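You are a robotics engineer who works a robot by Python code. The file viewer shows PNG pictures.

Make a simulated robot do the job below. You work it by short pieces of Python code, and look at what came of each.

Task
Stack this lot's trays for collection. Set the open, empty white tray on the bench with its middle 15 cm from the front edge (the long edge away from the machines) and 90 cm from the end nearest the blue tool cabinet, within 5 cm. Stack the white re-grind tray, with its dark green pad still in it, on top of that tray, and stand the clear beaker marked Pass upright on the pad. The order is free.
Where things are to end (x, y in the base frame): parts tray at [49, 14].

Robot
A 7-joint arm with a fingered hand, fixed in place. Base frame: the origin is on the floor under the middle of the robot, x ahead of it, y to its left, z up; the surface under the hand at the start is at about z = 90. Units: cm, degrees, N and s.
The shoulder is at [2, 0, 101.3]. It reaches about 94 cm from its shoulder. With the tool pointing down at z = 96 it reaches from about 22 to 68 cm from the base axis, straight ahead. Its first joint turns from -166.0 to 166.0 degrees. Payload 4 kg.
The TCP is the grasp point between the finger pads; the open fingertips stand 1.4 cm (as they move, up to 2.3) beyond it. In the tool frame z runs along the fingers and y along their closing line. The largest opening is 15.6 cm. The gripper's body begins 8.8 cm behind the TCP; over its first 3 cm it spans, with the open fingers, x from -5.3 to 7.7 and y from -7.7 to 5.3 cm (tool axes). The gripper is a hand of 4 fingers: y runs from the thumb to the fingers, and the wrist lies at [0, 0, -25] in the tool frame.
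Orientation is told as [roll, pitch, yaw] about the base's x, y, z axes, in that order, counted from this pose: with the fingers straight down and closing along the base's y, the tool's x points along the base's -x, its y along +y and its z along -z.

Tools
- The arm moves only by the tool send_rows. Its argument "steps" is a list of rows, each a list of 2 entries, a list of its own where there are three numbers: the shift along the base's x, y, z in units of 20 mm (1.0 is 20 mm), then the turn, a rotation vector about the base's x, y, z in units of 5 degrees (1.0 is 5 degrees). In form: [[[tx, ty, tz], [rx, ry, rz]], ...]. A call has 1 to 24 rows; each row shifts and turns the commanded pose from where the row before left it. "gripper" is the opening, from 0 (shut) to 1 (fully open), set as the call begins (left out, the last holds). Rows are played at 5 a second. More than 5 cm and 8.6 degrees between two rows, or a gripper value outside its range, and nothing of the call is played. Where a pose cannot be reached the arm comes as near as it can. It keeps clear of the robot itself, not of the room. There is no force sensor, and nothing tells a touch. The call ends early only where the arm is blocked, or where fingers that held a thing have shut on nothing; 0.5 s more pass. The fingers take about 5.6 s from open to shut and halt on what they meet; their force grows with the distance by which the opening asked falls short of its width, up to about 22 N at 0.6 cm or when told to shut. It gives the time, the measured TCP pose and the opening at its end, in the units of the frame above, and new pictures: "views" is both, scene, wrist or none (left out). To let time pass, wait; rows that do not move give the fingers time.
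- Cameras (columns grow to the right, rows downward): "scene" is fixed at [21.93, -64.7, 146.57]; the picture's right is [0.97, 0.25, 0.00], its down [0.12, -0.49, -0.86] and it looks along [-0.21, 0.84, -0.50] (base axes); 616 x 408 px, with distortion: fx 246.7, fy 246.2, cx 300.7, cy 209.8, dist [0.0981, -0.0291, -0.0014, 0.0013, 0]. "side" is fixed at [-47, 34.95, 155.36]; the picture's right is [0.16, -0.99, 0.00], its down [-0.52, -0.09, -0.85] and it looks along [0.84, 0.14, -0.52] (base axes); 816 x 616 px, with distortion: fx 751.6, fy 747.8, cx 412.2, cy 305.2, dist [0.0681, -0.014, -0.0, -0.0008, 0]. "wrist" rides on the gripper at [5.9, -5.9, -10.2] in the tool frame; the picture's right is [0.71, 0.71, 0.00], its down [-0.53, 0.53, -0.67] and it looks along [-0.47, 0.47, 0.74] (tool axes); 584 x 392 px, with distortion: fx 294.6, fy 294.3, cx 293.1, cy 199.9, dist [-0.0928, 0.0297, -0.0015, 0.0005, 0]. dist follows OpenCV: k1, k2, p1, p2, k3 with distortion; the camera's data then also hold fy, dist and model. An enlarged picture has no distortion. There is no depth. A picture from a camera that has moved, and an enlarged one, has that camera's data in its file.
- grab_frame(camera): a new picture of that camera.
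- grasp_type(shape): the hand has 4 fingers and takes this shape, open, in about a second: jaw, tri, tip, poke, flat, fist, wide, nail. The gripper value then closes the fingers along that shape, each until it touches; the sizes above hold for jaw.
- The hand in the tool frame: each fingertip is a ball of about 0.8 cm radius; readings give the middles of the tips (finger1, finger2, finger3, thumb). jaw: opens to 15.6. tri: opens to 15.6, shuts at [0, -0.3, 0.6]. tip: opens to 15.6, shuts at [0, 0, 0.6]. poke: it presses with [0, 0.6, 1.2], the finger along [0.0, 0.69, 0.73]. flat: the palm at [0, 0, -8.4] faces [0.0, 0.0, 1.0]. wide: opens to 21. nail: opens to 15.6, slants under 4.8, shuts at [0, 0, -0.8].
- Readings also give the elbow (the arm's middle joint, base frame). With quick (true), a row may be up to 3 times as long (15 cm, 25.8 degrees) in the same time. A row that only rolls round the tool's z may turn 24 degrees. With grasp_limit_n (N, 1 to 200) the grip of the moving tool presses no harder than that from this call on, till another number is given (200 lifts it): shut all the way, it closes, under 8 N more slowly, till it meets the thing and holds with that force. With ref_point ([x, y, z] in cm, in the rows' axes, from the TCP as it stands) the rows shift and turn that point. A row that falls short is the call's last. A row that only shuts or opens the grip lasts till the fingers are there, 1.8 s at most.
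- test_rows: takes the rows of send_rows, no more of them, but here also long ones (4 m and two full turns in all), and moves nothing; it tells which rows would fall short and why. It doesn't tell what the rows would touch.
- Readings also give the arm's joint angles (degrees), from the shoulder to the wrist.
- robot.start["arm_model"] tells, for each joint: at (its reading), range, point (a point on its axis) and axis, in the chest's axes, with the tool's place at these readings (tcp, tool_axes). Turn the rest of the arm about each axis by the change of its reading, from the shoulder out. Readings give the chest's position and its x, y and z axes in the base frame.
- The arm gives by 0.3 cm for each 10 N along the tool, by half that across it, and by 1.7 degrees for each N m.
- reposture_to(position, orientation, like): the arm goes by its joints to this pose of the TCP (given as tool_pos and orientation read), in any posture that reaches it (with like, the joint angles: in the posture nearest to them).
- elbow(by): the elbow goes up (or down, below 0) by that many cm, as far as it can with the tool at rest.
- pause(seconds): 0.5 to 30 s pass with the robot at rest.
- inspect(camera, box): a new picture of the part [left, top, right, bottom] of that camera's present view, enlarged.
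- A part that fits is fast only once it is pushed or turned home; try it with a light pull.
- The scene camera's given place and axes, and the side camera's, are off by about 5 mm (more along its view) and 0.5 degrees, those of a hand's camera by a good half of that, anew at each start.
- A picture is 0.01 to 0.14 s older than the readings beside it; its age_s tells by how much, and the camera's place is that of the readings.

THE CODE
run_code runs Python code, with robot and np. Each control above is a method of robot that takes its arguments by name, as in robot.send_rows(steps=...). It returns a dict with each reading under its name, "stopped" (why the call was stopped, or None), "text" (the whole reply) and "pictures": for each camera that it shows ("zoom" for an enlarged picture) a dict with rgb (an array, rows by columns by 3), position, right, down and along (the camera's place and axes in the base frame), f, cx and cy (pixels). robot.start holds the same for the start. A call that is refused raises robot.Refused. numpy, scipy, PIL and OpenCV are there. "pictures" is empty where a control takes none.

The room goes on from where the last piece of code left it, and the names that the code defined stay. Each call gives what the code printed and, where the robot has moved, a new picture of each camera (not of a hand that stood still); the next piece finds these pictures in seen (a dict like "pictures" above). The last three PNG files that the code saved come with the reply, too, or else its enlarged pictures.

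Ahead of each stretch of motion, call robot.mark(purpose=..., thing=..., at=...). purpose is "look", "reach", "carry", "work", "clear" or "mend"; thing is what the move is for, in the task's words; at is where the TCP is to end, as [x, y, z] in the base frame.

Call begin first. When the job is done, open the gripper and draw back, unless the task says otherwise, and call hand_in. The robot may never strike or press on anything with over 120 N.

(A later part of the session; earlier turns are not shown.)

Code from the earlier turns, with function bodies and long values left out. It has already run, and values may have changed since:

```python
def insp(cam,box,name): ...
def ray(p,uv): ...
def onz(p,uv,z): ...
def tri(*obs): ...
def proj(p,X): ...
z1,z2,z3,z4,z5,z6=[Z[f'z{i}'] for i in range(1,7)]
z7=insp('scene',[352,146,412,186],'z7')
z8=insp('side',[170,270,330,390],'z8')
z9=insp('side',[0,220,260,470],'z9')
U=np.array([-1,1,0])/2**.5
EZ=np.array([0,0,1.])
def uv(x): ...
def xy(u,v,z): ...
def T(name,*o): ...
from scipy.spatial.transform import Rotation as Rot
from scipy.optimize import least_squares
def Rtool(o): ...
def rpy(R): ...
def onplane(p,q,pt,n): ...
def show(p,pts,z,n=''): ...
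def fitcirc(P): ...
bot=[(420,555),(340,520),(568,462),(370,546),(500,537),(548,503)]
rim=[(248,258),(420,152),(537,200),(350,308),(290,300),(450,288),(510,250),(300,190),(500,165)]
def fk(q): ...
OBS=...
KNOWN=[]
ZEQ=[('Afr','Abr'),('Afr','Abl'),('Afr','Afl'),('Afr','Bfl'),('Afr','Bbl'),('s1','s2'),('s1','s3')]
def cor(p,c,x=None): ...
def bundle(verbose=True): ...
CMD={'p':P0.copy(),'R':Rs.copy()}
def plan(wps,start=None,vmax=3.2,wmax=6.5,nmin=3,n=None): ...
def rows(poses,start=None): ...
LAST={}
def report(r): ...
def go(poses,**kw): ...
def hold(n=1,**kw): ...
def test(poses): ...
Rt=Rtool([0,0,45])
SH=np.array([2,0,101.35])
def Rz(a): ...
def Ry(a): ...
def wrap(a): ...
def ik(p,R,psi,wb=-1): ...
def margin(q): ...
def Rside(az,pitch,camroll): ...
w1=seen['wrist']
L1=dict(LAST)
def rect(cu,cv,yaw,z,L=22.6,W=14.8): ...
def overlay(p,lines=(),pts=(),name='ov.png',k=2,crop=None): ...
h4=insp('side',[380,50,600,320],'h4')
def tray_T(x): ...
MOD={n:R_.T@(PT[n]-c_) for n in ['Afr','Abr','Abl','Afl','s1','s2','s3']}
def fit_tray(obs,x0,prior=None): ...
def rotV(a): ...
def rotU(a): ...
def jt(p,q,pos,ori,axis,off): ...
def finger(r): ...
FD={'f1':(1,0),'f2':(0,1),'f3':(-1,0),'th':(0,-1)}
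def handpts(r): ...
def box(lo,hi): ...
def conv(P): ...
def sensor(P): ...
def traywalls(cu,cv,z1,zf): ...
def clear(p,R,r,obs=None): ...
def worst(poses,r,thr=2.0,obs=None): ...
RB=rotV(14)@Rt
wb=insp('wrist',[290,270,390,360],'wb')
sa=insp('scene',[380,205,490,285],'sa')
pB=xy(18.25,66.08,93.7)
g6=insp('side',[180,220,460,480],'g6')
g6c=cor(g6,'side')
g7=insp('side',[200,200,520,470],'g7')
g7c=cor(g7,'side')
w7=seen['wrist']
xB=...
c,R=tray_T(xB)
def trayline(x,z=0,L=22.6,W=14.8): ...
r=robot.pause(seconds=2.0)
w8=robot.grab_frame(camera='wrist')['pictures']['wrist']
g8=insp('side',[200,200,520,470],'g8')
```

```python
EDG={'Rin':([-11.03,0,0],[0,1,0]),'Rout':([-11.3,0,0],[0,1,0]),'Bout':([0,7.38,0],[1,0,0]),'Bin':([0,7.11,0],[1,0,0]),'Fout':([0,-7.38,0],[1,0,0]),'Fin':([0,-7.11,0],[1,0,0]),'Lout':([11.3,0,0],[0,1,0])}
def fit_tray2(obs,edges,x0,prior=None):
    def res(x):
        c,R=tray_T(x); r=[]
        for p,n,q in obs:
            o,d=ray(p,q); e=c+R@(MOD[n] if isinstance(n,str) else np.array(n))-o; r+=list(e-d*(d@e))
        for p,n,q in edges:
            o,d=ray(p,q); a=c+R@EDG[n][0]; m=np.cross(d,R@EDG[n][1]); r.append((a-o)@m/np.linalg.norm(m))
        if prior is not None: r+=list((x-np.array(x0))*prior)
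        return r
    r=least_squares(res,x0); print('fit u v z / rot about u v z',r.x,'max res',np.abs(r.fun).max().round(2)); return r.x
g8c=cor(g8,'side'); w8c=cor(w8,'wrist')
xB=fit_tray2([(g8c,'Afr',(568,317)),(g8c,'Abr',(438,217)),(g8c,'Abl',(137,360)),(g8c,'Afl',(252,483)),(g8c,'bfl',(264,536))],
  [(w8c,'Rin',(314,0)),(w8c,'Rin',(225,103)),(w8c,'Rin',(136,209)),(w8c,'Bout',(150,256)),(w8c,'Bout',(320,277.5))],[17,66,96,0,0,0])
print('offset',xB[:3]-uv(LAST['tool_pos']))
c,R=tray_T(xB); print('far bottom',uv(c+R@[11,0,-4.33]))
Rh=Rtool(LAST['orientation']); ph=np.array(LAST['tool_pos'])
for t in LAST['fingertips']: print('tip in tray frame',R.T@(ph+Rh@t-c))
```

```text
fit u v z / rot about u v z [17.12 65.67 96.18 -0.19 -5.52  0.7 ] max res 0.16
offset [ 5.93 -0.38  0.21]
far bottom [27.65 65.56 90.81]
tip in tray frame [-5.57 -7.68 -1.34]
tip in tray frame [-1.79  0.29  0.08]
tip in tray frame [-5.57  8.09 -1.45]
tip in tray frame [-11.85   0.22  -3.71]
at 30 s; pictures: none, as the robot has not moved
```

```python
RB2=rotV(19.3)@Rt
robot.mark(purpose='carry',thing='white re-grind tray',at=[float(x) for x in xy(-30.2,44.6,98.0)])
p1=xy(-8,63,96.8)
r=go(plan([(xy(4,65.7,96.3),rotV(18)@Rt),(p1,RB2)],vmax=2.2))
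g9=insp('side',[330,190,600,420],'g9')
g10=insp('scene',[370,150,470,230],'g10')
```

```text
t 33.2 stopped None pos [50.31, 38.87, 96.69] uvz [-8.09 63.06 96.69] ori [19.3, 0.3, 45.0] | cmd [-8.  63.  96.8] [19.3  0.  45. ]
 width 11.72 wide [[7.98, 0.01, 0.64], [0.09, 3.87, 0.68], [-7.79, 0.17, 0.72], [0.01, -6.47, 0.84]] 
 q [-7.3, 62.3, 68.8, 46.9, 143.3, -92.9, 96.9] elbow [30.6, 7.29, 115.54]
g9 {'position': array([-47.  ,  34.95, 155.36]), 'right': array([ 0.16, -0.99,  0.  ]), 'down': array([-0.52, -0.09, -0.85]), 'along': array([ 0.84,  0.14, -0.52]), 'f': 1993.1, 'cx': 268.8, 'cy': 306.5, 'age_s': 0.095, 'rgb': (612, 816, 3)}
g10 {'position': array([ 21.93, -64.7 , 146.57]), 'right': array([0.97, 0.25, 0.  ]), 'down': array([ 0.12, -0.49, -0.86]), 'along': array([-0.21,  0.84, -0.5 ]), 'f': 1280.0, 'cx': -291.7, 'cy': 306.2, 'age_s': 0.125, 'rgb': (411, 616, 3)}
at 33 s; pictures: scene, wrist, side, g9.png, g10.png
```

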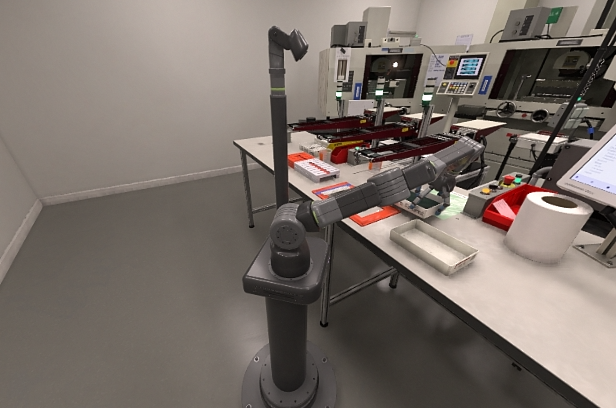

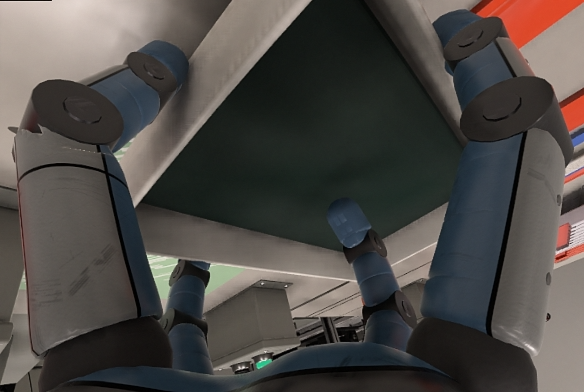

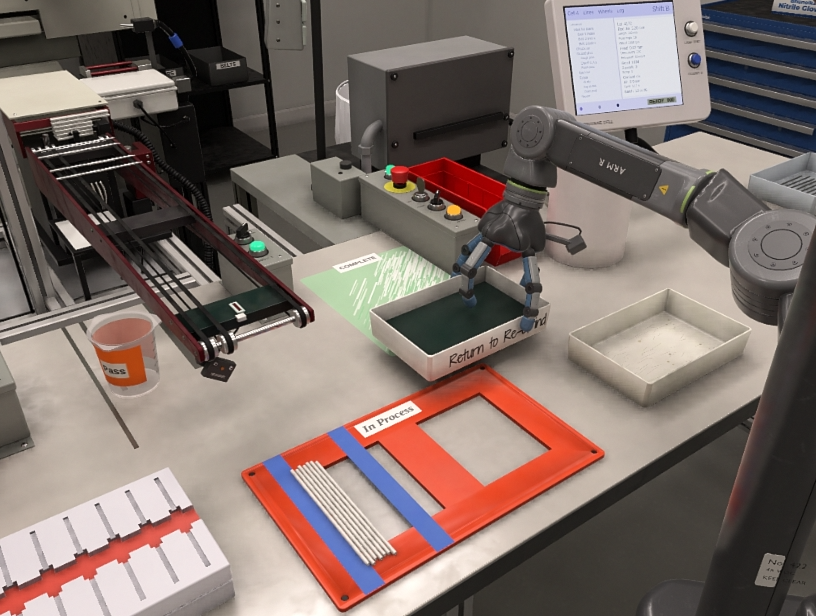

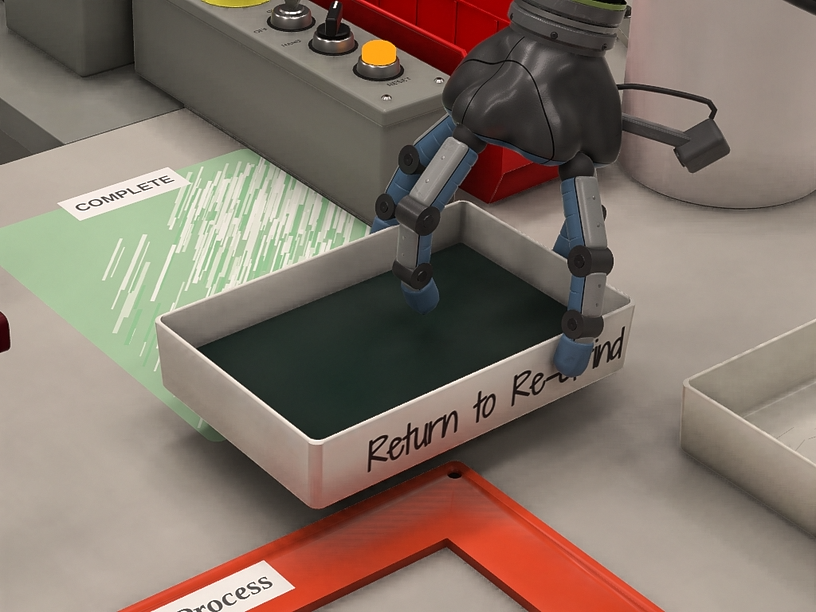

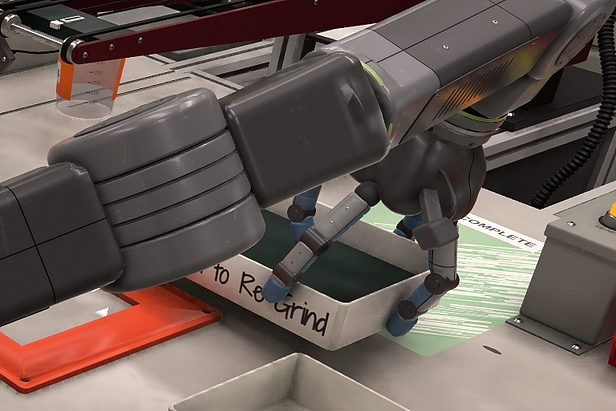

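```python
L9=dict(LAST); w9=seen['wrist']
a1=insp('side',[555,275,765,420],'a1')
```

```text
a1 {'position': array([-47.  ,  34.95, 155.36]), 'right': array([ 0.16, -0.99,  0.  ]), 'down': array([-0.52, -0.09, -0.85]), 'along': array([ 0.84,  0.14, -0.52]), 'f': 2976.6, 'cx': -563.6, 'cy': 138.3, 'age_s': 0.095, 'rgb': (612, 816, 3)}
at 33 s; pictures: a1.png
```

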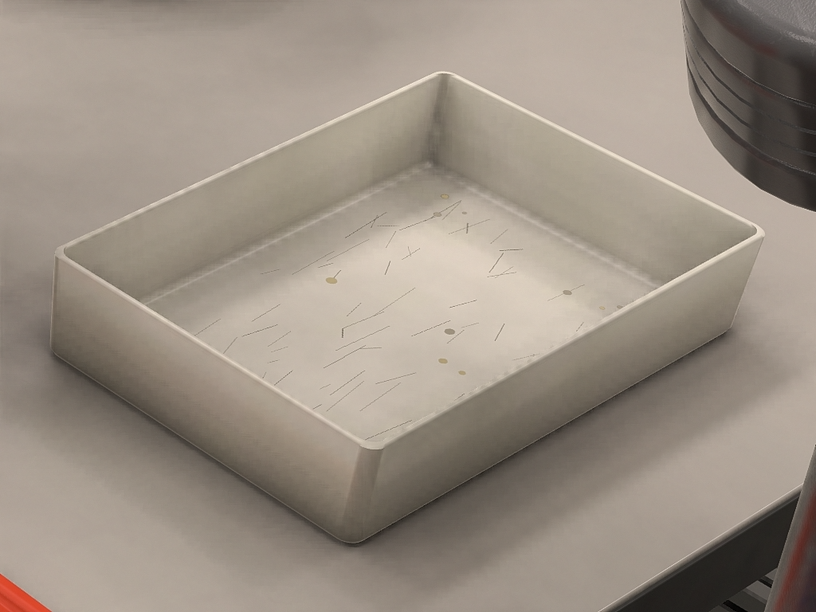

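```python
OBS.update({'Tfr':[('side',a1,(761,231)),('scene',sa,(391,308))],'Tbr':[('side',a1,(442,72)),('scene',sa,(521,230))],'Tbl':[('side',a1,(60,251)),('scene',sa,(228,71))],'Tfl':[('side',a1,(371,445)),('scene',sa,(99,125))],
 'Ts1':[('side',a1,(449.5,331.5)),('scene',sa,(294.5,242))],'Ts2':[('side',a1,(331,280.5)),('scene',sa,(326,212.5))]})
for n in ['Tfr','Tbr','Tbl','Tfl']: ZEQ.append(('Afr',n))
ZEQ+= [('s1','Ts1'),('s1','Ts2')]
for n,q in [('hole',(377,49.5)),('spot',(75,54.7)),('screw',(66.5,119.7)),('s1',(301,119.5)),('s2',(269.3,158.7)),('s3',(258.7,60.3))]: OBS[n].append(('wrist',w1,q))
OBS['b200'].append(('wrist',wb,(304,206)))
OBS['b250']=[('side',z3,(535,328)),('scene',z7,(246,186)),('wrist',wb,(316,250))]
OBS['bor']=[('side',z3,(506,473)),('scene',z7,(204,242)),('wrist',wb,(333,114))]
Rh1=Rtool(L1['orientation'])
for t,q in [([11.35,0,-1.15],(499,556)),([0,11.35,-1.15],(223,538))]: KNOWN.append(('side',h4,q,np.array(L1['tool_pos'])+Rh1@t,0.15))
PT=bundle()
a1c,sac,g9c,g10c=cor(a1,'side'),cor(sa,'scene'),cor(g9,'side'),cor(g10,'scene')
xA=fit_tray([(cor(p,c),'A'+n[1:],q) for n in ['Tfr','Tbr','Tbl','Tfl'] for c,p,q in OBS[n]],[-24.3,44.5,94.22,0,0,0])
xB=fit_tray([(g9c,'Afr',(632,301)),(g9c,'Abr',(463,202)),(g9c,'Abl',(157,320)),(g9c,'Afl',(316,442)),(g9c,'bfl',(317,508)),(g10c,'Afr',(346,303))],[-2.3,63,97,0,0,0])
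print('offset',xB[:3]-uv(L9['tool_pos']))
```

```text
side [-0.02 -0.08  0.29 -0.24  0.14  0.04]
scene [ 0.17  0.1  -0.62  0.    0.07 -0.23]
wrist [ 0.19  0.23  0.13 -0.05  0.04  0.02]
Afr [-10.21  58.25  94.33] [0.03, 0.06, 0.07]
Abr [-10.29  72.49  94.32] [0.04, 0.08, 0.04]
Abl [11.78 72.66 94.36] [0.01, 0.01]
Afl [11.93 58.57 94.32] [0.05, 0.05]
hole [-1.26 56.37 90.41] [0.07, 0.08, 0.03, 0.03]
spot [-17.14  72.83  89.93] [0.04, 0.05, 0.0, 0.01]
s1 [-1.   64.26 90.21] [0.01, 0.01, 0.01]
s2 [-0.17 69.1  90.21] [0.02, 0.01, 0.0]
s3 [-6.72 63.16 90.22] [0.03, 0.02, 0.02]
screw [-15.67  78.89  90.15] [0.04, 0.02, 0.03]
Bfl [34.79 58.83 94.33] [0.03, 0.03]
Bbl [34.88 73.09 94.33] [0.1, 0.1]
led [ 34.27  62.15 102.43] [0.02, 0.02]
chip [ 29.5   67.45 106.44] [0.01, 0.01]
b200 [37.25 80.02 94.87] [0.01, 0.03, 0.02]
Tfr [-35.52  37.38  94.32] [0.04, 0.04]
Tbr [-35.36  51.66  94.32] [0.03, 0.03]
Tbl [-13.44  51.52  94.34] [0.01, 0.01]
Tfl [-13.47  37.34  94.33] [0.0, 0.0]
Ts1 [-26.23  43.24  90.22] [0.01, 0.01]
Ts2 [-25.29  48.07  90.21] [0.0, 0.0]
b250 [37.16 79.96 96.12] [0.01, 0.03, 0.02]
bor [39.02 79.2  92.18] [0.02, 0.03, 0.03]
cost 10.876994043141774 238
fit u v z / rot about u v z [-24.45  44.46  94.34   0.02   0.16   0.29] max res 0.06
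fit u v z / rot about u v z [-2.21 62.9  97.3   0.42 -0.44  0.6 ] max res 0.08
offset [ 5.88 -0.16  0.61]
at 33 s; pictures: none, as the robot has not moved
```

```python
def hand_for(x_now,x_goal,L):
    c0,Ra=tray_T(x_now); c1,Rb=tray_T(x_goal); D=Rb@Ra.T
    return c1+D@(np.array(L['tool_pos'])-c0), D@Rtool(L['orientation'])
goal=np.array([-24.5,44.46,98.69,0,0,-4.7])
pS,RS=hand_for(xB,goal,L9); print(uv(pS),rpy(RS),[ik(pS,RS,a) for a in (50,65)])
robot.mark(purpose='carry',thing='white re-grind tray',at=[float(x) for x in pS])
path=plan([(xy(-12,61.3,99.8),RB2),(pS+xy(2,1.8,2.2),RS),(pS+[0,0,1.2],RS,1.8)],vmax=2.2)
t=robot.test_rows(steps=rows(path+[(pS,RS)]))['text']; print(t)
if t.startswith('every'):
    r=go(path)
    g11=insp('side',[555,230,790,420],'g11')
    g12=insp('scene',[380,190,495,285],'g12')
```

```text
[-30.37  44.08  98.03] [19.74 -0.11 39.7 ] [array([ 36.14,  49.8 ,  70.61,  74.  , 153.2 , -89.86,  78.8 ]), array([ 38.72,  59.04,  83.76,  74.  , 141.13, -94.5 ,  85.98])]
every row is in reach
fingertips at the last pose, as now bent (base frame): [[46.3, 4.8, 97.4], [50.2, 12.6, 98.8], [58.4, 14.9, 97.5], [56.4, 5.1, 95.1]]
t 37.2 stopped None pos [52.57, 9.67, 99.26] uvz [-30.33  44.01  99.26] ori [19.6, 0.0, 39.9] | cmd [-30.37  44.08  99.23] [19.74 -0.11 39.7 ]
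 width 12.05 wide [[7.99, -0.07, 0.72], [0.01, 4.86, 0.74], [-7.8, -0.07, 0.75], [0.02, -6.69, 0.78]] 
 q [37.6, 55.0, 79.7, 72.5, 145.7, -94.3, 83.4] elbow [25.99, -13.67, 119.41]
g11 {'position': array([-47.  ,  34.95, 155.36]), 'right': array([ 0.16, -0.99,  0.  ]), 'down': array([-0.52, -0.09, -0.85]), 'along': array([ 0.84,  0.14, -0.52]), 'f': 2416.8, 'cx': -419.5, 'cy': 242.2, 'age_s': 0.118, 'rgb': (612, 816, 3)}
g12 {'position': array([ 21.93, -64.7 , 146.57]), 'right': array([0.97, 0.25, 0.  ]), 'down': array([ 0.12, -0.49, -0.86]), 'along': array([-0.21,  0.84, -0.5 ]), 'f': 1080.9, 'cx': -268.5, 'cy': 85.6, 'age_s': 0.114, 'rgb': (411, 616, 3)}
at 37 s; pictures: scene, wrist, side, g11.png, g12.png
```

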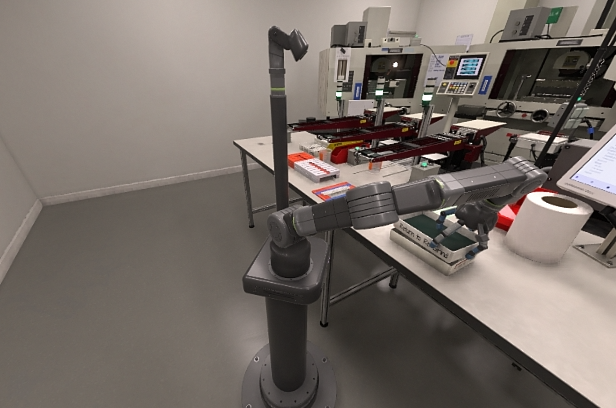

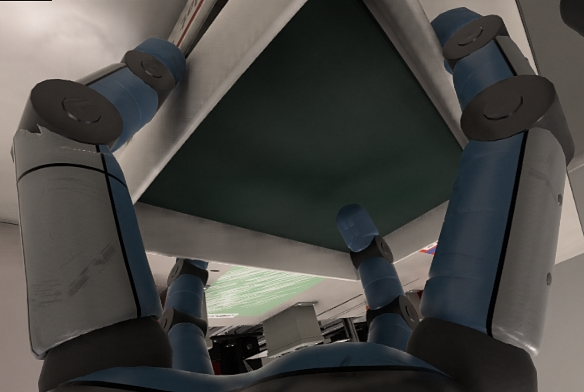

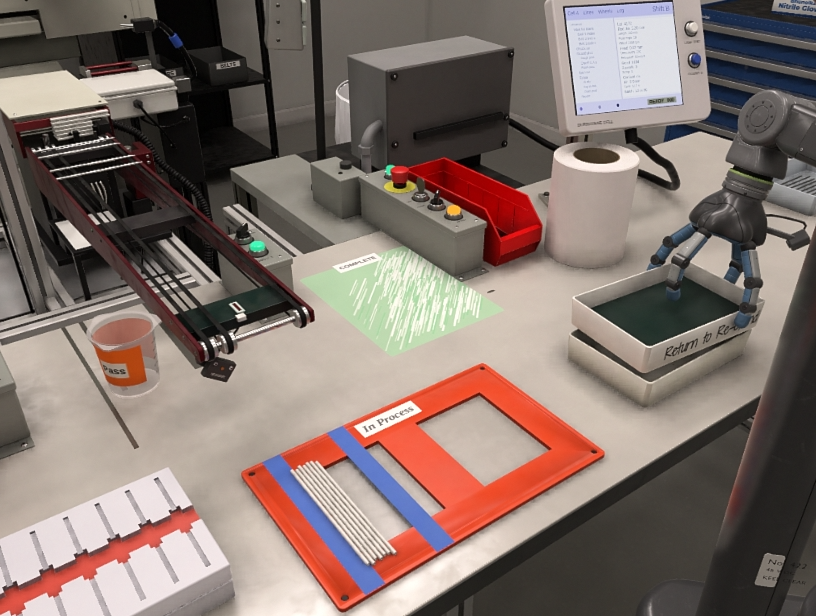

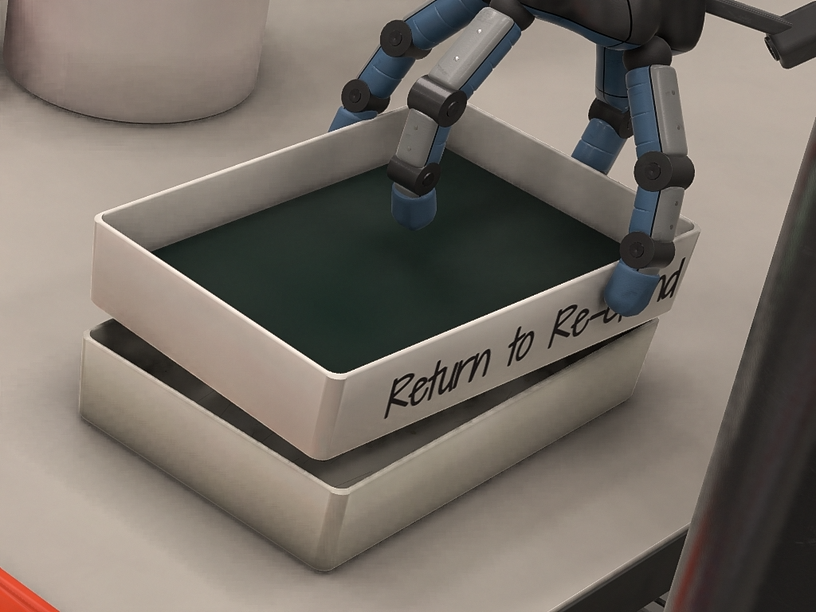

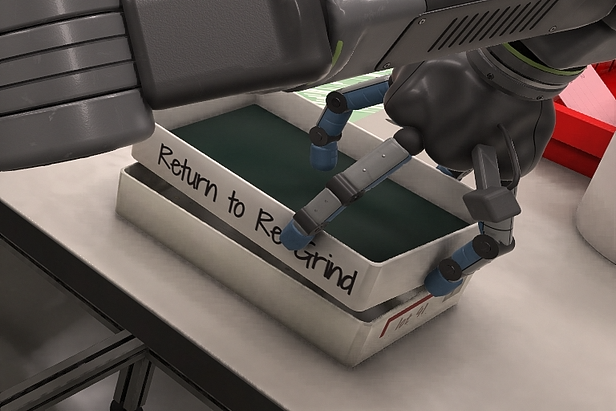

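```python
g11c,g12c=cor(g11,'side'),cor(g12,'scene')
MOD['bfr']=np.array([-10.9,-7.03,-4.33])
xB=fit_tray([(g11c,'Afr',(697,227)),(g11c,'Abl',(98,217)),(g11c,'Afl',(337,374)),(g11c,'bfl',(322,459)),(g12c,'Afr',(377,264)),(g12c,'bfr',(359,311))],goal+[0,0,1.2,0,0,0])
print('A check',uv(onz(g11c,(339,490),94.33)),uv(onz(g11c,(87,334),94.33)))
pS,RS=hand_for(xB,goal,LAST); print(uv(pS),rpy(RS))
d=pS-np.array(LAST['tool_pos']); print(uv(d))
if np.hypot(*d[:2])<0.6 and -1.7<d[2]<-0.7:
    robot.mark(purpose='carry',thing='white re-grind tray',at=[float(x) for x in pS])
    r=go(plan([(pS+[0,0,0.5],RS),(pS+[0,0,-0.12],RS)],n=4))
    g13=insp('side',[555,230,790,420],'g13')
    g14=insp('scene',[380,190,495,285],'g14')
```

```text
fit u v z / rot about u v z [-24.58  44.44  99.84  -0.12   0.16  -4.27] max res 0.08
A check [-13.55  37.41  94.33] [-13.48  51.52  94.33]
[-30.25  43.98  98.13] [19.44  0.11 39.47]
[ 0.08 -0.03 -1.13]
t 38.7 stopped None pos [52.52, 9.68, 98.31] uvz [-30.29  43.98  98.31] ori [19.5, 0.0, 39.4] | cmd [-30.25  43.98  98.01] [19.44  0.11 39.47]
 width 12.01 wide [[7.99, -0.07, 0.72], [-0.07, 4.22, 0.56], [-7.76, -0.04, 0.72], [0.0, -6.64, 0.82]] 
 q [38.2, 55.2, 79.3, 74.2, 145.5, -92.8, 83.9] elbow [25.71, -13.61, 119.38]
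g13 {'position': array([-47.  ,  34.95, 155.36]), 'right': array([ 0.16, -0.99,  0.  ]), 'down': array([-0.52, -0.09, -0.85]), 'along': array([ 0.84,  0.14, -0.52]), 'f': 2416.8, 'cx': -419.5, 'cy': 242.2, 'age_s': 0.103, 'rgb': (612, 816, 3)}
g14 {'position': array([ 21.93, -64.7 , 146.57]), 'right': array([0.97, 0.25, 0.  ]), 'down': array([ 0.12, -0.49, -0.86]), 'along': array([-0.21,  0.84, -0.5 ]), 'f': 1080.9, 'cx': -268.5, 'cy': 85.6, 'age_s': 0.099, 'rgb': (411, 616, 3)}
at 39 s; pictures: scene, wrist, side, g13.png, g14.png
```

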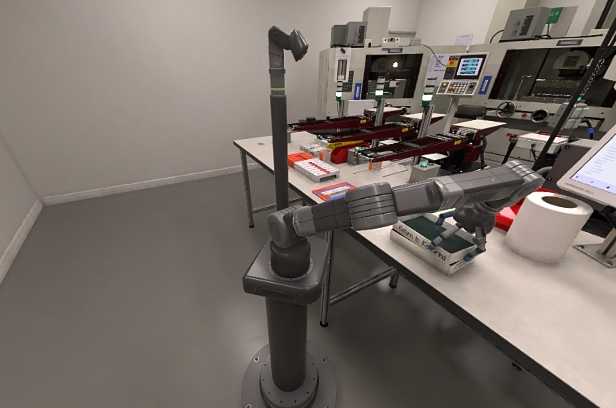

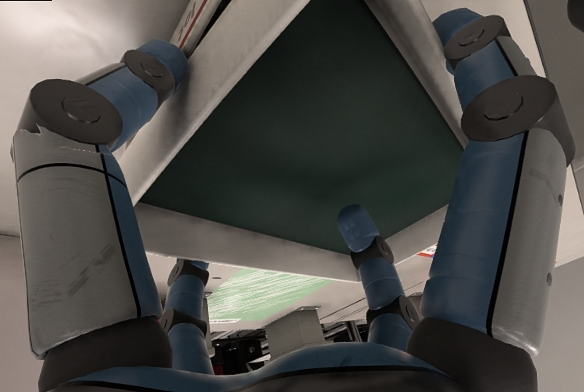

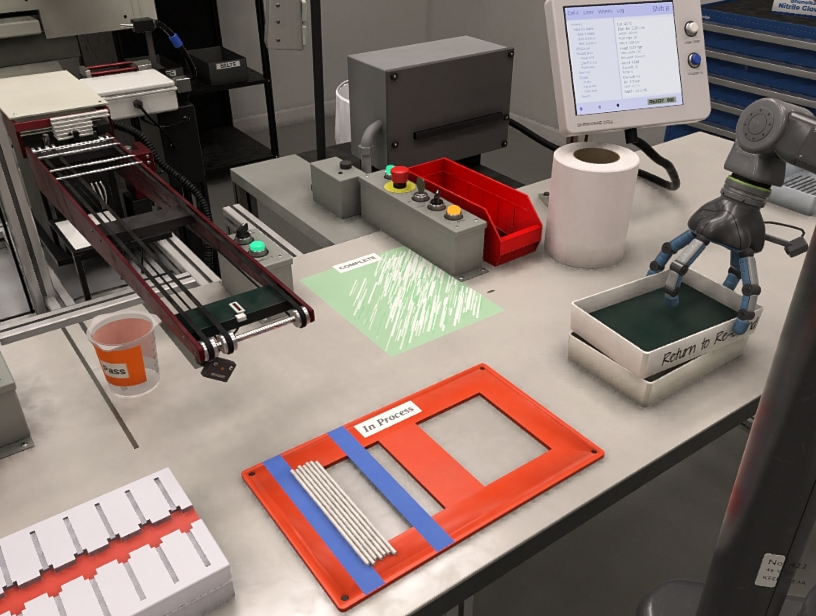

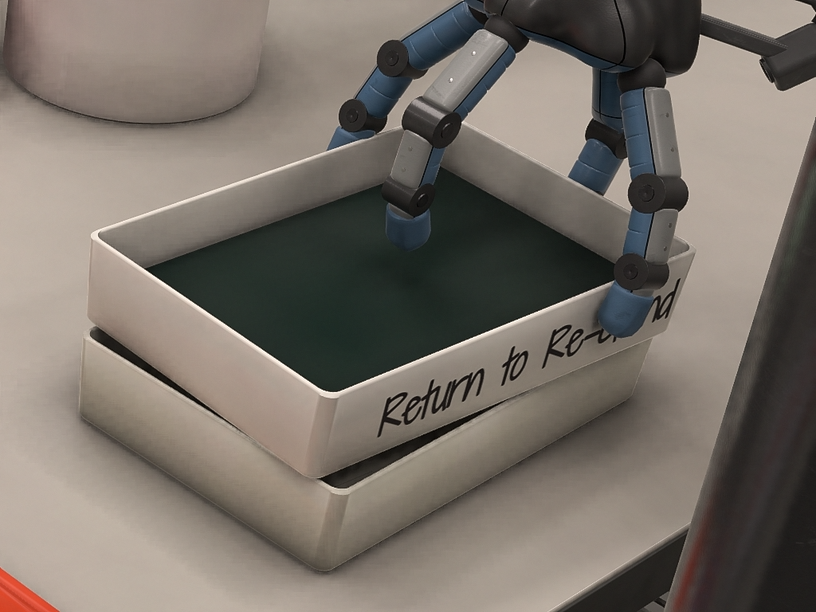

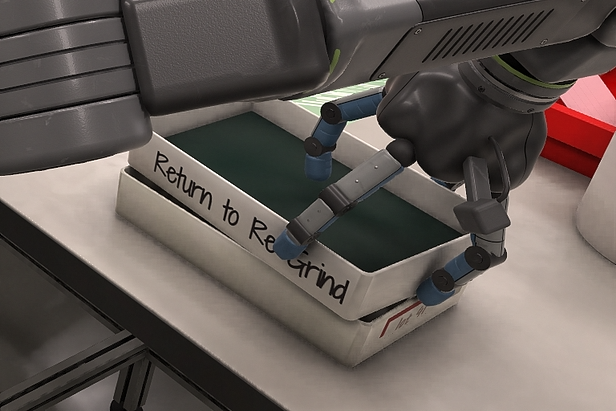

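```python
g13c,g14c=cor(g13,'side'),cor(g14,'scene')
xB=fit_tray([(g13c,'Afr',(692,250)),(g13c,'Abl',(95,235)),(g13c,'Afl',(330,394)),(g13c,'bfl',(315,478)),(g14c,'Afr',(370,274)),(g14c,'bfr',(352,320))],goal)
z3c,wbc,z7c=cor(z3,'side'),cor(wb,'wrist'),cor(z7,'scene')
print('bottom side',fitcirc(np.array([uv(onz(z3c,q,90.0)) for q in bot])))
print('bottom wrist',fitcirc(np.array([uv(onz(wbc,q,90.0)) for q in [(153,110),(180,80),(230,58),(290,50),(330,58),(341,68)]])))
for z in [99.0,99.25,99.5]: print(z,fitcirc(np.array([uv(onz(z3c,q,z)) for q in rim])))
for q in [(229,250),(262,178),(300,162),(400,146),(510,152),(572,192),(545,228),(470,295),(335,335),(300,330),(255,293)]:
    x=uv(onz(z3c,q,99.3)); print('flange',x,np.hypot(x[0]-39.8,x[1]-82.6).round(2))
z8c,z9c=cor(z8,'side'),cor(z9,'side')
T('right rail tip bottom',(z8c,(731,260)),(z7c,(221,168)))
T('sensor low',(z8c,(290,571)),(z7c,(62,189)))
for q in [(234,152),(285,136),(343,122),(320,154),(450,136),(545,123)]: print('R rail',q,uv(onplane(z7c,q,xy(22.27,0,0),U)))
for u in [36.6,36.8,37]:
    print(u,[uv(onplane(z8c,q,xy(u,0,0),U)) for q in [(135,424),(72,345),(10,267)]],[uv(onplane(z3c,q,xy(u,0,0),U)) for q in [(750,384),(572,190),(402,0)]])
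```

```text
fit u v z / rot about u v z [-24.46  44.39  98.9   -0.27   0.27  -4.61] max res 0.13
bottom side (array([39.87, 82.57,  3.29]), np.float64(0.06112653991799233))
bottom wrist (array([39.76, 82.59,  3.24]), np.float64(0.08795075030693189))
99.0 (array([39.74, 82.9 ,  3.96]), np.float64(0.11603765134033583))
99.25 (array([39.82, 82.49,  3.94]), np.float64(0.11552218959125593))
99.5 (array([39.9 , 82.09,  3.92]), np.float64(0.1150067278281739))
flange [43.95 83.97 99.3 ] 4.37
flange [42.09 87.24 99.3 ] 5.18
flange [40.93 87.47 99.3 ] 5.0
flange [38.27 86.64 99.3 ] 4.32
flange [35.75 84.42 99.3 ] 4.44
flange [35.03 81.25 99.3 ] 4.95
flange [36.33 79.87 99.3 ] 4.42
flange [39.19 77.8  99.3 ] 4.84
flange [42.81 78.06 99.3 ] 5.45
flange [43.51 78.85 99.3 ] 5.28
flange [43.99 81.37 99.3 ] 4.36
right rail tip bottom [ 27.68  59.19 104.94] uvz [ 22.28  61.43 104.94] [0.04, 0.04]
sensor low [ 20.13  68.1  100.1 ] uvz [ 33.92  62.39 100.1 ] [0.0, 0.0]
R rail (234, 152) [ 22.27  62.18 105.67]
R rail (285, 136) [ 22.27  65.58 105.9 ]
R rail (343, 122) [ 22.27  69.59 105.94]
R rail (320, 154) [ 22.27  68.32 104.5 ]
R rail (450, 136) [ 22.27  77.93 103.81]
R rail (545, 123) [ 22.27  85.41 103.26]
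36.6 [array([ 36.6 ,  63.3 , 104.92]), array([ 36.6 ,  67.05, 105.  ]), array([ 36.6 ,  70.96, 105.1 ])] [array([ 36.6 ,  62.42, 104.28]), array([ 36.6 ,  75.05, 103.24]), array([ 36.6 ,  89.79, 102.24])]
36.8 [array([ 36.8 ,  62.63, 105.4 ]), array([ 36.8 ,  66.34, 105.48]), array([ 36.8 ,  70.21, 105.57])] [array([ 36.8 ,  61.75, 104.76]), array([ 36.8 ,  74.26, 103.73]), array([ 36.8 ,  88.87, 102.74])]
37 [array([ 37.  ,  61.95, 105.87]), array([ 37.  ,  65.63, 105.95]), array([ 37.  ,  69.46, 106.04])] [array([ 37.  ,  61.08, 105.25]), array([ 37.  ,  73.48, 104.22]), array([ 37.  ,  87.94, 103.24])]
at 39 s; pictures: none, as the robot has not moved
```

```python
BK=np.array([39.82,82.57]); ZB=89.95
def Rb(z): return 3.3+0.78*(z-ZB)/9.25
def beaker_at(cu,cv,z0):
    def f(P):
        rho=np.hypot(P[:,0]-cu,P[:,1]-cv); h=P[:,2]-z0
        d=np.stack([rho-(3.3+0.78*np.clip(h,0,9.25)/9.25),np.maximum(-h,h-9.3)],1)
        a=np.linalg.norm(np.maximum(d,0),axis=1)+np.minimum(d.max(1),0)
        d=np.stack([rho-5.2,np.abs(h-9.2)-.2],1)
        b=np.linalg.norm(np.maximum(d,0),axis=1)+np.minimum(d.max(1),0)
        return np.minimum(a,b)
    return f
def conv(P):
    zl=104.95-0.073*np.maximum(P[:,1]-61.4,0)
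    d=np.stack([np.maximum(22.2-P[:,0],P[:,0]-37.0),60.7-P[:,1],np.maximum(np.minimum(zl,104.3)-P[:,2],P[:,2]-107.4)],1)
    return np.linalg.norm(np.maximum(d,0),axis=1)+np.minimum(d.max(1),0)
OB={'conv':conv,'sensor':lambda P:sensor(P-[.1,-.2,.13]),'bench':lambda P:P[:,2]-ZB,'foam':box([43.2,41.5,89],[75,59.1,94.68]),'orange':box([-2.8,34,89],[35.5,57.9,91.2]),'beaker':beaker_at(*BK,ZB),'gbox':box([54,78.5,89],[64,100,101])}
# camera to the left: which fingers are the lower two?
R=Rside(0,0,90)
for n,d in FD.items(): print(n,uv(R@[d[0],d[1],0]))
def grasp(az,pitch,roll,h,dv=0.0):
    R=Rside(az,pitch,90+roll); r=6.0
    for _ in range(5):
        zt=finger(r)[3,1]; tips=[R@[r*d[0],r*d[1],zt] for d in FD.values()]
        lo=sorted(tips,key=lambda t:t[2])[:2]; mid=(lo[0]+lo[1])/2
        r*=2*(Rb(ZB+h)+0.8)/np.linalg.norm((lo[0]-lo[1])[:2])
    return xy(*BK,ZB+h)-mid+dv*R[:,2],R,r
res=[]
for roll in [-10,0,10,18,25,32]:
  best=[]
  for az in [-2,0,2,5,10]:
    for pitch in [-4,0,3,6,9,12]:
      for h in [2.0,2.25,2.5,2.75,3,4,5,5.5,6,6.5]:
        p,R,r=grasp(az,pitch,roll,h); wd=np.linalg.norm(p-25.04*R[:,2]-SH)
        if wd>69.25: continue
        c=clear(p,R,r+0.85,['conv','sensor','bench','foam']); k=min(c,key=c.get)
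        best.append((round(c[k],2),k,az,pitch,h,round(wd,1),round(r,2)))
  best.sort(reverse=True); print(roll,best[:3]); print('   high',[b for b in best if b[4]>=4][:2])
```

```text
f1 [0.71 0.   0.71]
f2 [-0.71  0.    0.71]
f3 [-0.71  0.   -0.71]
th [ 0.71  0.   -0.71]
-10 [(0.22, ('sensor', 'wrist'), 0, 3, 3, np.float64(68.8), np.float64(6.25)), (0.17, ('bench', 'f3'), 2, 0, 3, np.float64(68.2), np.float64(6.25)), (0.17, ('bench', 'f3'), 0, 0, 3, np.float64(68.7), np.float64(6.25))]
   high [(-0.03, ('conv', 'f2'), 0, -4, 4, np.float64(68.5), np.float64(6.37)), (-0.05, ('conv', 'f2'), 2, -4, 4, np.float64(68.0), np.float64(6.37))]
0 [(0.48, ('conv', 'f2'), 5, 0, 2.5, np.float64(67.9), np.float64(6.1)), (0.4, ('foam', 'wrist'), 2, 0, 2.5, np.float64(68.7), np.float64(6.1)), (0.4, ('conv', 'f2'), 5, -4, 2.75, np.float64(67.9), np.float64(6.13))]
   high [(-0.98, ('conv', 'f2'), 0, -4, 4, np.float64(69.0), np.float64(6.28)), (-0.99, ('conv', 'f2'), 2, -4, 4, np.float64(68.5), np.float64(6.28))]
10 [(-0.37, ('conv', 'f2'), 2, 0, 2.5, np.float64(69.1), np.float64(6.19)), (-0.37, ('bench', 'th'), 5, 6, 2.25, np.float64(68.7), np.float64(6.16)), (-0.38, ('conv', 'f2'), 5, 0, 2.5, np.float64(68.3), np.float64(6.19))]
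   high [(-1.5, ('conv', 'palm'), 5, 6, 6.5, np.float64(68.8), np.float64(6.67)), (-1.59, ('conv', 'f2'), 2, 3, 6.5, np.float64(69.2), np.float64(6.67))]
18 [(-0.39, ('conv', 'f2'), 2, -4, 6.5, np.float64(69.2), np.float64(6.91)), (-0.42, ('conv', 'f2'), 2, -4, 6, np.float64(69.2), np.float64(6.85)), (-0.42, ('conv', 'f2'), 2, -4, 5.5, np.float64(69.2), np.float64(6.78))]
   high [(-0.39, ('conv', 'f2'), 2, -4, 6.5, np.float64(69.2), np.float64(6.91)), (-0.42, ('conv', 'f2'), 2, -4, 6, np.float64(69.2), np.float64(6.85))]
25 [(0.57, ('foam', 'wrist'), 5, -4, 5.5, np.float64(68.8), np.float64(7.12)), (0.39, ('sensor', 'wrist'), 5, -4, 6, np.float64(68.8), np.float64(7.18)), (0.24, ('foam', 'wrist'), 5, -4, 5, np.float64(68.8), np.float64(7.05))]
   high [(0.57, ('foam', 'wrist'), 5, -4, 5.5, np.float64(68.8), np.float64(7.12)), (0.39, ('sensor', 'wrist'), 5, -4, 6, np.float64(68.8), np.float64(7.18))]
32 [(0.54, ('sensor', 'wrist'), 5, -4, 6.5, np.float64(69.2), np.float64(7.74)), (0.52, ('foam', 'wrist'), 5, -4, 6, np.float64(69.2), np.float64(7.67)), (0.26, ('bench', 'th'), 10, -4, 5, np.float64(67.9), np.float64(7.53))]
   high [(0.54, ('sensor', 'wrist'), 5, -4, 6.5, np.float64(69.2), np.float64(7.74)), (0.52, ('foam', 'wrist'), 5, -4, 6, np.float64(69.2), np.float64(7.67))]
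at 39 s; pictures: none, as the robot has not moved
```

```python
# wrist size from the picture h4
_,_,pts,axs=fk(np.array(L1['joint angles'])); h4c=cor(h4,'side'); Wc=pts[5]; a6=axs[5]*np.sign(axs[5]@(h4c['position']-Wc))
o,d=ray(h4c,(345,118)); A_=np.stack([d,-a6],1); t_=np.linalg.lstsq(A_,Wc-o,rcond=None)[0]; print('half length',t_[1])
for q in [(303,110),(340,50),(405,125),(360,181)]:
    x=onplane(h4c,q,Wc+a6*(t_[1]-0.6),a6); print('disc r',np.linalg.norm(x-Wc-a6*(t_[1]-0.6)).round(2))
Rh1=Rtool(L1['orientation']); zt=Rh1[:,2]; b6=np.cross(a6,zt)
for q in [(315,218),(380,238),(452,215)]:
    x=onplane(h4c,q,Wc+zt*6.6,zt)-Wc; print('link6',(x@a6).round(2),(x@b6).round(2))
f5=axs[4]; c5=np.cross(a6,f5)
for q in [(410,180),(420,75),(740,330),(755,225)]:
    x=onplane(h4c,q,Wc+a6*2.6,a6)-Wc; print('forearm',(x@f5).round(1),(x@c5).round(2))
```

```text
half length 3.8364760302346212
disc r 3.59
disc r 3.32
disc r 3.71
disc r 3.65
link6 3.04 -2.61
link6 2.84 2.06
link6 -2.82 2.6
forearm -4.0 2.56
forearm -3.7 -3.09
forearm -24.5 2.91
forearm -23.9 -2.2
at 39 s; pictures: none, as the robot has not moved
```

```python
_hp={}
def handpts2(r):
    k=round(float(r),2)
    if k not in _hp:
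        H=handpts(k); H.pop('wrist'); _hp[k]=H
    return _hp[k]
an=np.linspace(0,2*np.pi,20,endpoint=False)
WL=np.array([[3.2*np.cos(a),y,3.2*np.sin(a),.45] for a in an for y in (-3.35,0,3.35)]+[[x,y,z,.5] for x in (-2.6,0,2.6) for y in (-2.8,0,2.8) for z in (3,4.8,6.3)])
def parts(p,R,r,psi=50):
    out={n:np.c_[uv(p+P[:,:3]@R.T),P[:,3]] for n,P in handpts2(r).items()}
    W=p-25.04*R[:,2]; D=W-SH; d=min(np.linalg.norm(D),69.38); n=D/np.linalg.norm(D)
    a=(32.78**2-36.62**2+d*d)/(2*d); h=np.sqrt(max(32.78**2-a*a,0)); up=EZ-n*n[2]; up/=np.linalg.norm(up)
    e=np.cos(np.radians(psi))*up+np.sin(np.radians(psi))*np.cross(n,up); E=SH+a*n+h*e
    f=W-(E-3.73*e); f/=np.linalg.norm(f); a6=np.cross(f,R[:,2]); a6/=np.linalg.norm(a6); M=np.stack([np.cross(a6,R[:,2]),a6,R[:,2]],1)
    out['wrist']=np.c_[uv(W+WL[:,:3]@M.T),WL[:,3]]
    out['fore']=np.array([[*uv(W-f*s),3.9] for s in np.linspace(4,30,9)]+[[*uv(E),6.5]])
    return out
def clear(p,R,r,obs=None,psi=50):
    res={}
    for n,P in parts(p,R,r,psi).items():
        for on,f in OB.items():
            if obs and on not in obs: continue
            res[(on,n)]=float((f(P[:,:3])-P[:,3]).min())
    return res
def fmt(c,thr=1.6): return ' '.join(f'{a}/{b}:{d:.2f}' for (a,b),d in sorted(c.items(),key=lambda x:x[1]) if d<thr)
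for az,pitch,h in [(3,0,2.5),(3,2,2.5),(5,0,2.5),(5,2,2.45),(5,3,2.4),(7,0,2.5),(7,2,2.4),(3,4,2.3)]:
    p,R,r=grasp(az,pitch,0,h,0.3); print(az,pitch,h,uv(p),round(r,2),np.linalg.norm(p-25.04*R[:,2]-SH).round(1),fmt(clear(p,R,r+0.8)))
```

```text
3 0 2.5 [39.8  82.1  96.76] 6.1 68.7 conv/f2:0.49 bench/f3:0.55 bench/th:0.55 beaker/th:0.60 beaker/f3:0.60 sensor/wrist:1.31 bench/palm:1.46 beaker/f1:1.47 beaker/f2:1.47
3 2 2.5 [39.8  82.25 96.77] 6.1 68.7 conv/f2:0.41 beaker/th:0.60 beaker/f3:0.60 bench/f3:0.61 bench/th:0.61 sensor/wrist:0.75 foam/wrist:1.34 beaker/f1:1.46 beaker/f2:1.46
5 0 2.5 [39.78 82.1  96.76] 6.1 68.2 conv/f2:0.47 bench/f3:0.55 bench/th:0.55 beaker/th:0.60 beaker/f3:0.60 sensor/wrist:0.86 bench/palm:1.46 beaker/f1:1.47 beaker/f2:1.47
5 2 2.45 [39.79 82.25 96.72] 6.09 68.3 sensor/wrist:0.34 conv/f2:0.45 bench/f3:0.56 bench/th:0.56 beaker/th:0.60 beaker/f3:0.60 beaker/f1:1.39 beaker/f2:1.39
5 3 2.4 [39.8  82.33 96.67] 6.08 68.3 sensor/wrist:0.11 conv/f2:0.48 bench/f3:0.54 bench/th:0.54 beaker/th:0.60 beaker/f3:0.60 beaker/f1:1.32 beaker/f2:1.32 sensor/neck:1.49
7 0 2.5 [39.76 82.11 96.76] 6.1 67.8 sensor/wrist:0.42 conv/f2:0.46 bench/f3:0.55 bench/th:0.55 beaker/f3:0.60 beaker/th:0.60 bench/palm:1.46 beaker/f1:1.47 beaker/f2:1.47 sensor/neck:1.57
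7 2 2.4 [39.78 82.26 96.67] 6.08 67.9 sensor/wrist:-0.07 conv/f2:0.50 bench/f3:0.51 bench/th:0.51 beaker/th:0.60 beaker/f3:0.60 sensor/neck:1.32 beaker/f1:1.33 beaker/f2:1.33
3 4 2.3 [39.81 82.4  96.57] 6.07 68.9 sensor/wrist:0.39 bench/f3:0.47 bench/th:0.47 conv/f2:0.57 beaker/th:0.60 beaker/f3:0.60 foam/wrist:1.07 beaker/f1:1.19 beaker/f2:1.19
at 39 s; pictures: none, as the robot has not moved
```

```python
from scipy.optimize import minimize
def PS(u,v,z,az,pitch,cr=90): return (xy(u,v,z),Rside(az,pitch,cr))
def score(ps,r):
    c=np.array(list(clear(*ps,r).values())); wd=np.linalg.norm(ps[0]-25.04*ps[1][:,2]-SH)
    return np.exp(-2*c).sum()+10*max(0,wd-68.8)**2
x=np.array([39.8,96.76,3,1.])
for v in [82.1,81,80,79,78,77,76,75]:
    o=minimize(lambda y:score(PS(y[0],v,*y[1:]),6.9)+0.001*((y-x)**2*[1,1,.1,.1]).sum(),x,method='Nelder-Mead',options=dict(maxfev=250,initial_simplex=np.vstack([x,x+np.diag([.5,.2,1.5,1])])))
    x=o.x; print(v,x,fmt(clear(*PS(x[0],v,*x[1:]),6.9)))
for w in [(43,78,96.8,11,2),(44.5,77.5,96.9,14,3),(45.5,77,97.3,15,5),(46,77,99,14,7),(46.5,76.5,102,12,9),(46.5,76,106,11,10),(46.5,75,110,12,10),(45,72,116,15,10)]:
    ps=PS(*w); print(w,np.linalg.norm(ps[0]-25.04*ps[1][:,2]-SH).round(1),fmt(clear(*ps,6.9),2.5))
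```

```text
82.1 [39.8  96.94  2.87 -0.63] conv/f2:0.32 beaker/f3:0.58 beaker/th:0.60 bench/f3:0.72 bench/th:0.72 sensor/wrist:1.38 bench/palm:1.50
81 [39.76 96.96  2.44 -0.16] conv/f2:0.38 beaker/f3:0.65 beaker/th:0.66 bench/f3:0.75 bench/th:0.75 sensor/wrist:1.38
80 [39.73 97.    2.08  0.02] conv/f2:0.40 bench/f3:0.79 bench/th:0.79 beaker/f3:0.91 beaker/th:0.92 sensor/wrist:1.42 foam/wrist:1.59
79 [39.67 97.04  2.25  0.44] conv/f2:0.43 bench/f3:0.84 bench/th:0.84 beaker/th:1.36 beaker/f3:1.38
78 [39.75 97.04  3.33  1.15] conv/f2:0.48 bench/f3:0.85 bench/th:0.85 sensor/palm:1.28
77 [41.05 97.04  5.3   0.58] conv/f2:0.55 sensor/palm:0.78 bench/f3:0.84 bench/th:0.84 foam/neck:1.30 beaker/f3:1.41
76 [41.42 97.1   6.29  0.  ] conv/f2:0.57 sensor/palm:0.81 bench/f3:0.89 bench/th:0.89 foam/neck:1.09 foam/wrist:1.60
75 [42.01 97.13  8.69 -0.  ] conv/f2:0.60 sensor/palm:0.83 bench/f3:0.92 bench/th:0.92 foam/neck:1.06
(43, 78, 96.8, 11, 2) 65.5 beaker/f3:-0.83 bench/f3:0.64 bench/th:0.64 conv/f2:0.79 foam/neck:1.41 beaker/f2:1.48 foam/wrist:1.60 bench/palm:1.80 sensor/wrist:2.00 sensor/palm:2.25 sensor/neck:2.49
(44.5, 77.5, 96.9, 14, 3) 65.5 beaker/f3:-0.85 bench/f3:0.76 bench/th:0.76 foam/wrist:1.03 foam/neck:1.27 conv/f2:1.32 beaker/f2:1.57 bench/palm:2.05 sensor/wrist:2.12 sensor/palm:2.38
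(45.5, 77, 97.3, 15, 5) 65.5 beaker/f3:-0.16 foam/wrist:0.72 bench/f3:1.22 bench/th:1.22 foam/neck:1.52 conv/f2:1.78 beaker/f2:1.93 sensor/wrist:2.11 sensor/palm:2.32 conv/wrist:2.43 sensor/neck:2.48
(46, 77, 99, 14, 7) 66.1 beaker/f3:0.06 conv/palm:1.67 conv/wrist:1.77 sensor/neck:1.93 conv/f2:2.01 sensor/palm:2.14 conv/neck:2.40 sensor/wrist:2.48
(46.5, 76.5, 102, 12, 9) 66.6 beaker/f3:0.73 conv/palm:1.51 sensor/palm:1.72
(46.5, 76, 106, 11, 10) 67.0 beaker/f3:1.11 conv/palm:1.75
(46.5, 75, 110, 12, 10) 66.7 conv/f3:2.31
(45, 72, 116, 15, 10) 64.4
at 39 s; pictures: none, as the robot has not moved
```

```python
def rotbox(f,cu,cv,yaw):
    a=np.radians(yaw)
    def g(P):
        d=P[:,:2]-[cu,cv]; return f(np.c_[d[:,0]*np.cos(a)-d[:,1]*np.sin(a),d[:,0]*np.sin(a)+d[:,1]*np.cos(a),P[:,2]])
    return g
OB['B']=rotbox(traywalls(0,0,98.8,96.2),-24.46,44.4,-4.6); OB['A']=traywalls(-24.45,44.46,94.33,90.2)
W1=PS(46,75.4,99.3,13.5,6)
WIN=[PS(44.8,75.4,97.3,13,3),PS(43,75.6,97.0,10,1.5),PS(41.2,76.6,96.9,6,.7),PS(39.95,78,96.85,3,.5)]
WG=PS(39.8,82.1,96.76,3,.5)
pin=plan(WIN,start=W1,vmax=1.0,wmax=2)
for r_ in (5.5,6.2,6.9): print(r_,worst(pin,r_,1.4))
W0=PS(46.5,66,108,16,14)
pc,Rc=CMD['p'].copy(),CMD['R'].copy()
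rv=Rot.from_matrix(W0[1]@Rc.T).as_rotvec(); print('turn',np.degrees(np.linalg.norm(rv)))
Rm=lambda s:Rot.from_rotvec(rv*s).as_matrix()@Rc
wps=[(pc+[0,0,5.5],Rc),(xy(-24,45,108),Rm(.06)),(xy(14,50,111),Rm(.58)),(xy(41,57,110.5),Rm(.93)),W0,(*PS(46.3,74.5,103,12.5,8),1.3),(*W1,1.8)]
path=plan(wps,vmax=4.0,wmax=7.2); print(len(path))
print(worst(path[:5],9.3,2.5)); print(worst(path[5:],lambda i:max(6.2,9.3-0.37*i),4))
for p,R in path[::2]:
    q=ik(p,R,50); print(uv(p).round(0),uv(R[:,2]),q.round(0))
rw=np.array(rows(path)); print((np.linalg.norm(rw[:,0],axis=1)*2).round(1),(np.linalg.norm(rw[:,1],axis=1)*5).round(1))
test(path[1::2]+[path[-1]]+WIN+[WG])
```

```text
5.5 [(('foam', 'wrist'), (0.39, 2)), (('beaker', 'f2'), (0.56, 10)), (('beaker', 'f1'), (0.63, 10)), (('sensor', 'palm'), (0.74, 7)), (('foam', 'neck'), (0.78, 3)), (('beaker', 'f3'), (0.8, 10)), (('bench', 'f3'), (0.91, 10)), (('bench', 'th'), (0.91, 10)), (('conv', 'f2'), (1.08, 5)), (('beaker', 'th'), (1.32, 10))]
6.2 [(('foam', 'wrist'), (0.39, 2)), (('sensor', 'palm'), (0.74, 7)), (('foam', 'neck'), (0.78, 3)), (('bench', 'f3'), (0.83, 10)), (('bench', 'th'), (0.83, 10)), (('conv', 'f2'), (0.99, 10)), (('beaker', 'f2'), (1.08, 10)), (('beaker', 'f3'), (1.22, 10)), (('beaker', 'f1'), (1.24, 10))]
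6.9 [(('foam', 'wrist'), (0.39, 2)), (('bench', 'f3'), (0.65, 10)), (('bench', 'th'), (0.65, 10)), (('conv', 'f2'), (0.68, 10)), (('sensor', 'palm'), (0.74, 7)), (('foam', 'neck'), (0.78, 3)), (('beaker', 'f3'), (1.29, 3))]
turn 116.28689469842591
30
[(('B', 'f1'), (1.12, 0)), (('B', 'f3'), (1.2, 0)), (('B', 'th'), (2.32, 0))]
[(('conv', 'f3'), (0.8, 16)), (('sensor', 'palm'), (0.91, 23)), (('conv', 'palm'), (1.11, 20)), (('beaker', 'f3'), (1.58, 21)), (('conv', 'f2'), (2.11, 24)), (('sensor', 'f3'), (2.31, 18)), (('sensor', 'neck'), (2.42, 23)), (('foam', 'palm'), (2.52, 24)), (('conv', 'neck'), (2.61, 22)), (('foam', 'wrist'), (3.04, 24)), (('conv', 'wrist'), (3.09, 24)), (('foam', 'neck'), (3.15, 24)), (('beaker', 'f2'), (3.42, 24)), (('bench', 'f3'), (3.54, 24)), (('bench', 'th'), (3.54, 24)), (('sensor', 'wrist'), (3.98, 23))]
Traceback (most recent call last):
  File "code45", line 21, in <module>
    q=ik(p,R,50); print(uv(p).round(0),uv(R[:,2]),q.round(0))
  File "code14", line 12, in ik
    if f(12.4)<0 or f(175)>0: return None
       ~^^^^^^
  File "code14", line 11, in <lambda>
    f=lambda a:np.linalg.norm(E0+Ry(a)@(W0-E0))-d
                                        ~~^~~
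ValueError: setting an array element with a sequence. The requested array has an inhomogeneous shape after 2 dimensions. The detected shape was (2, 3) + inhomogeneous part.
at 39 s; pictures: none, as the robot has not moved
```

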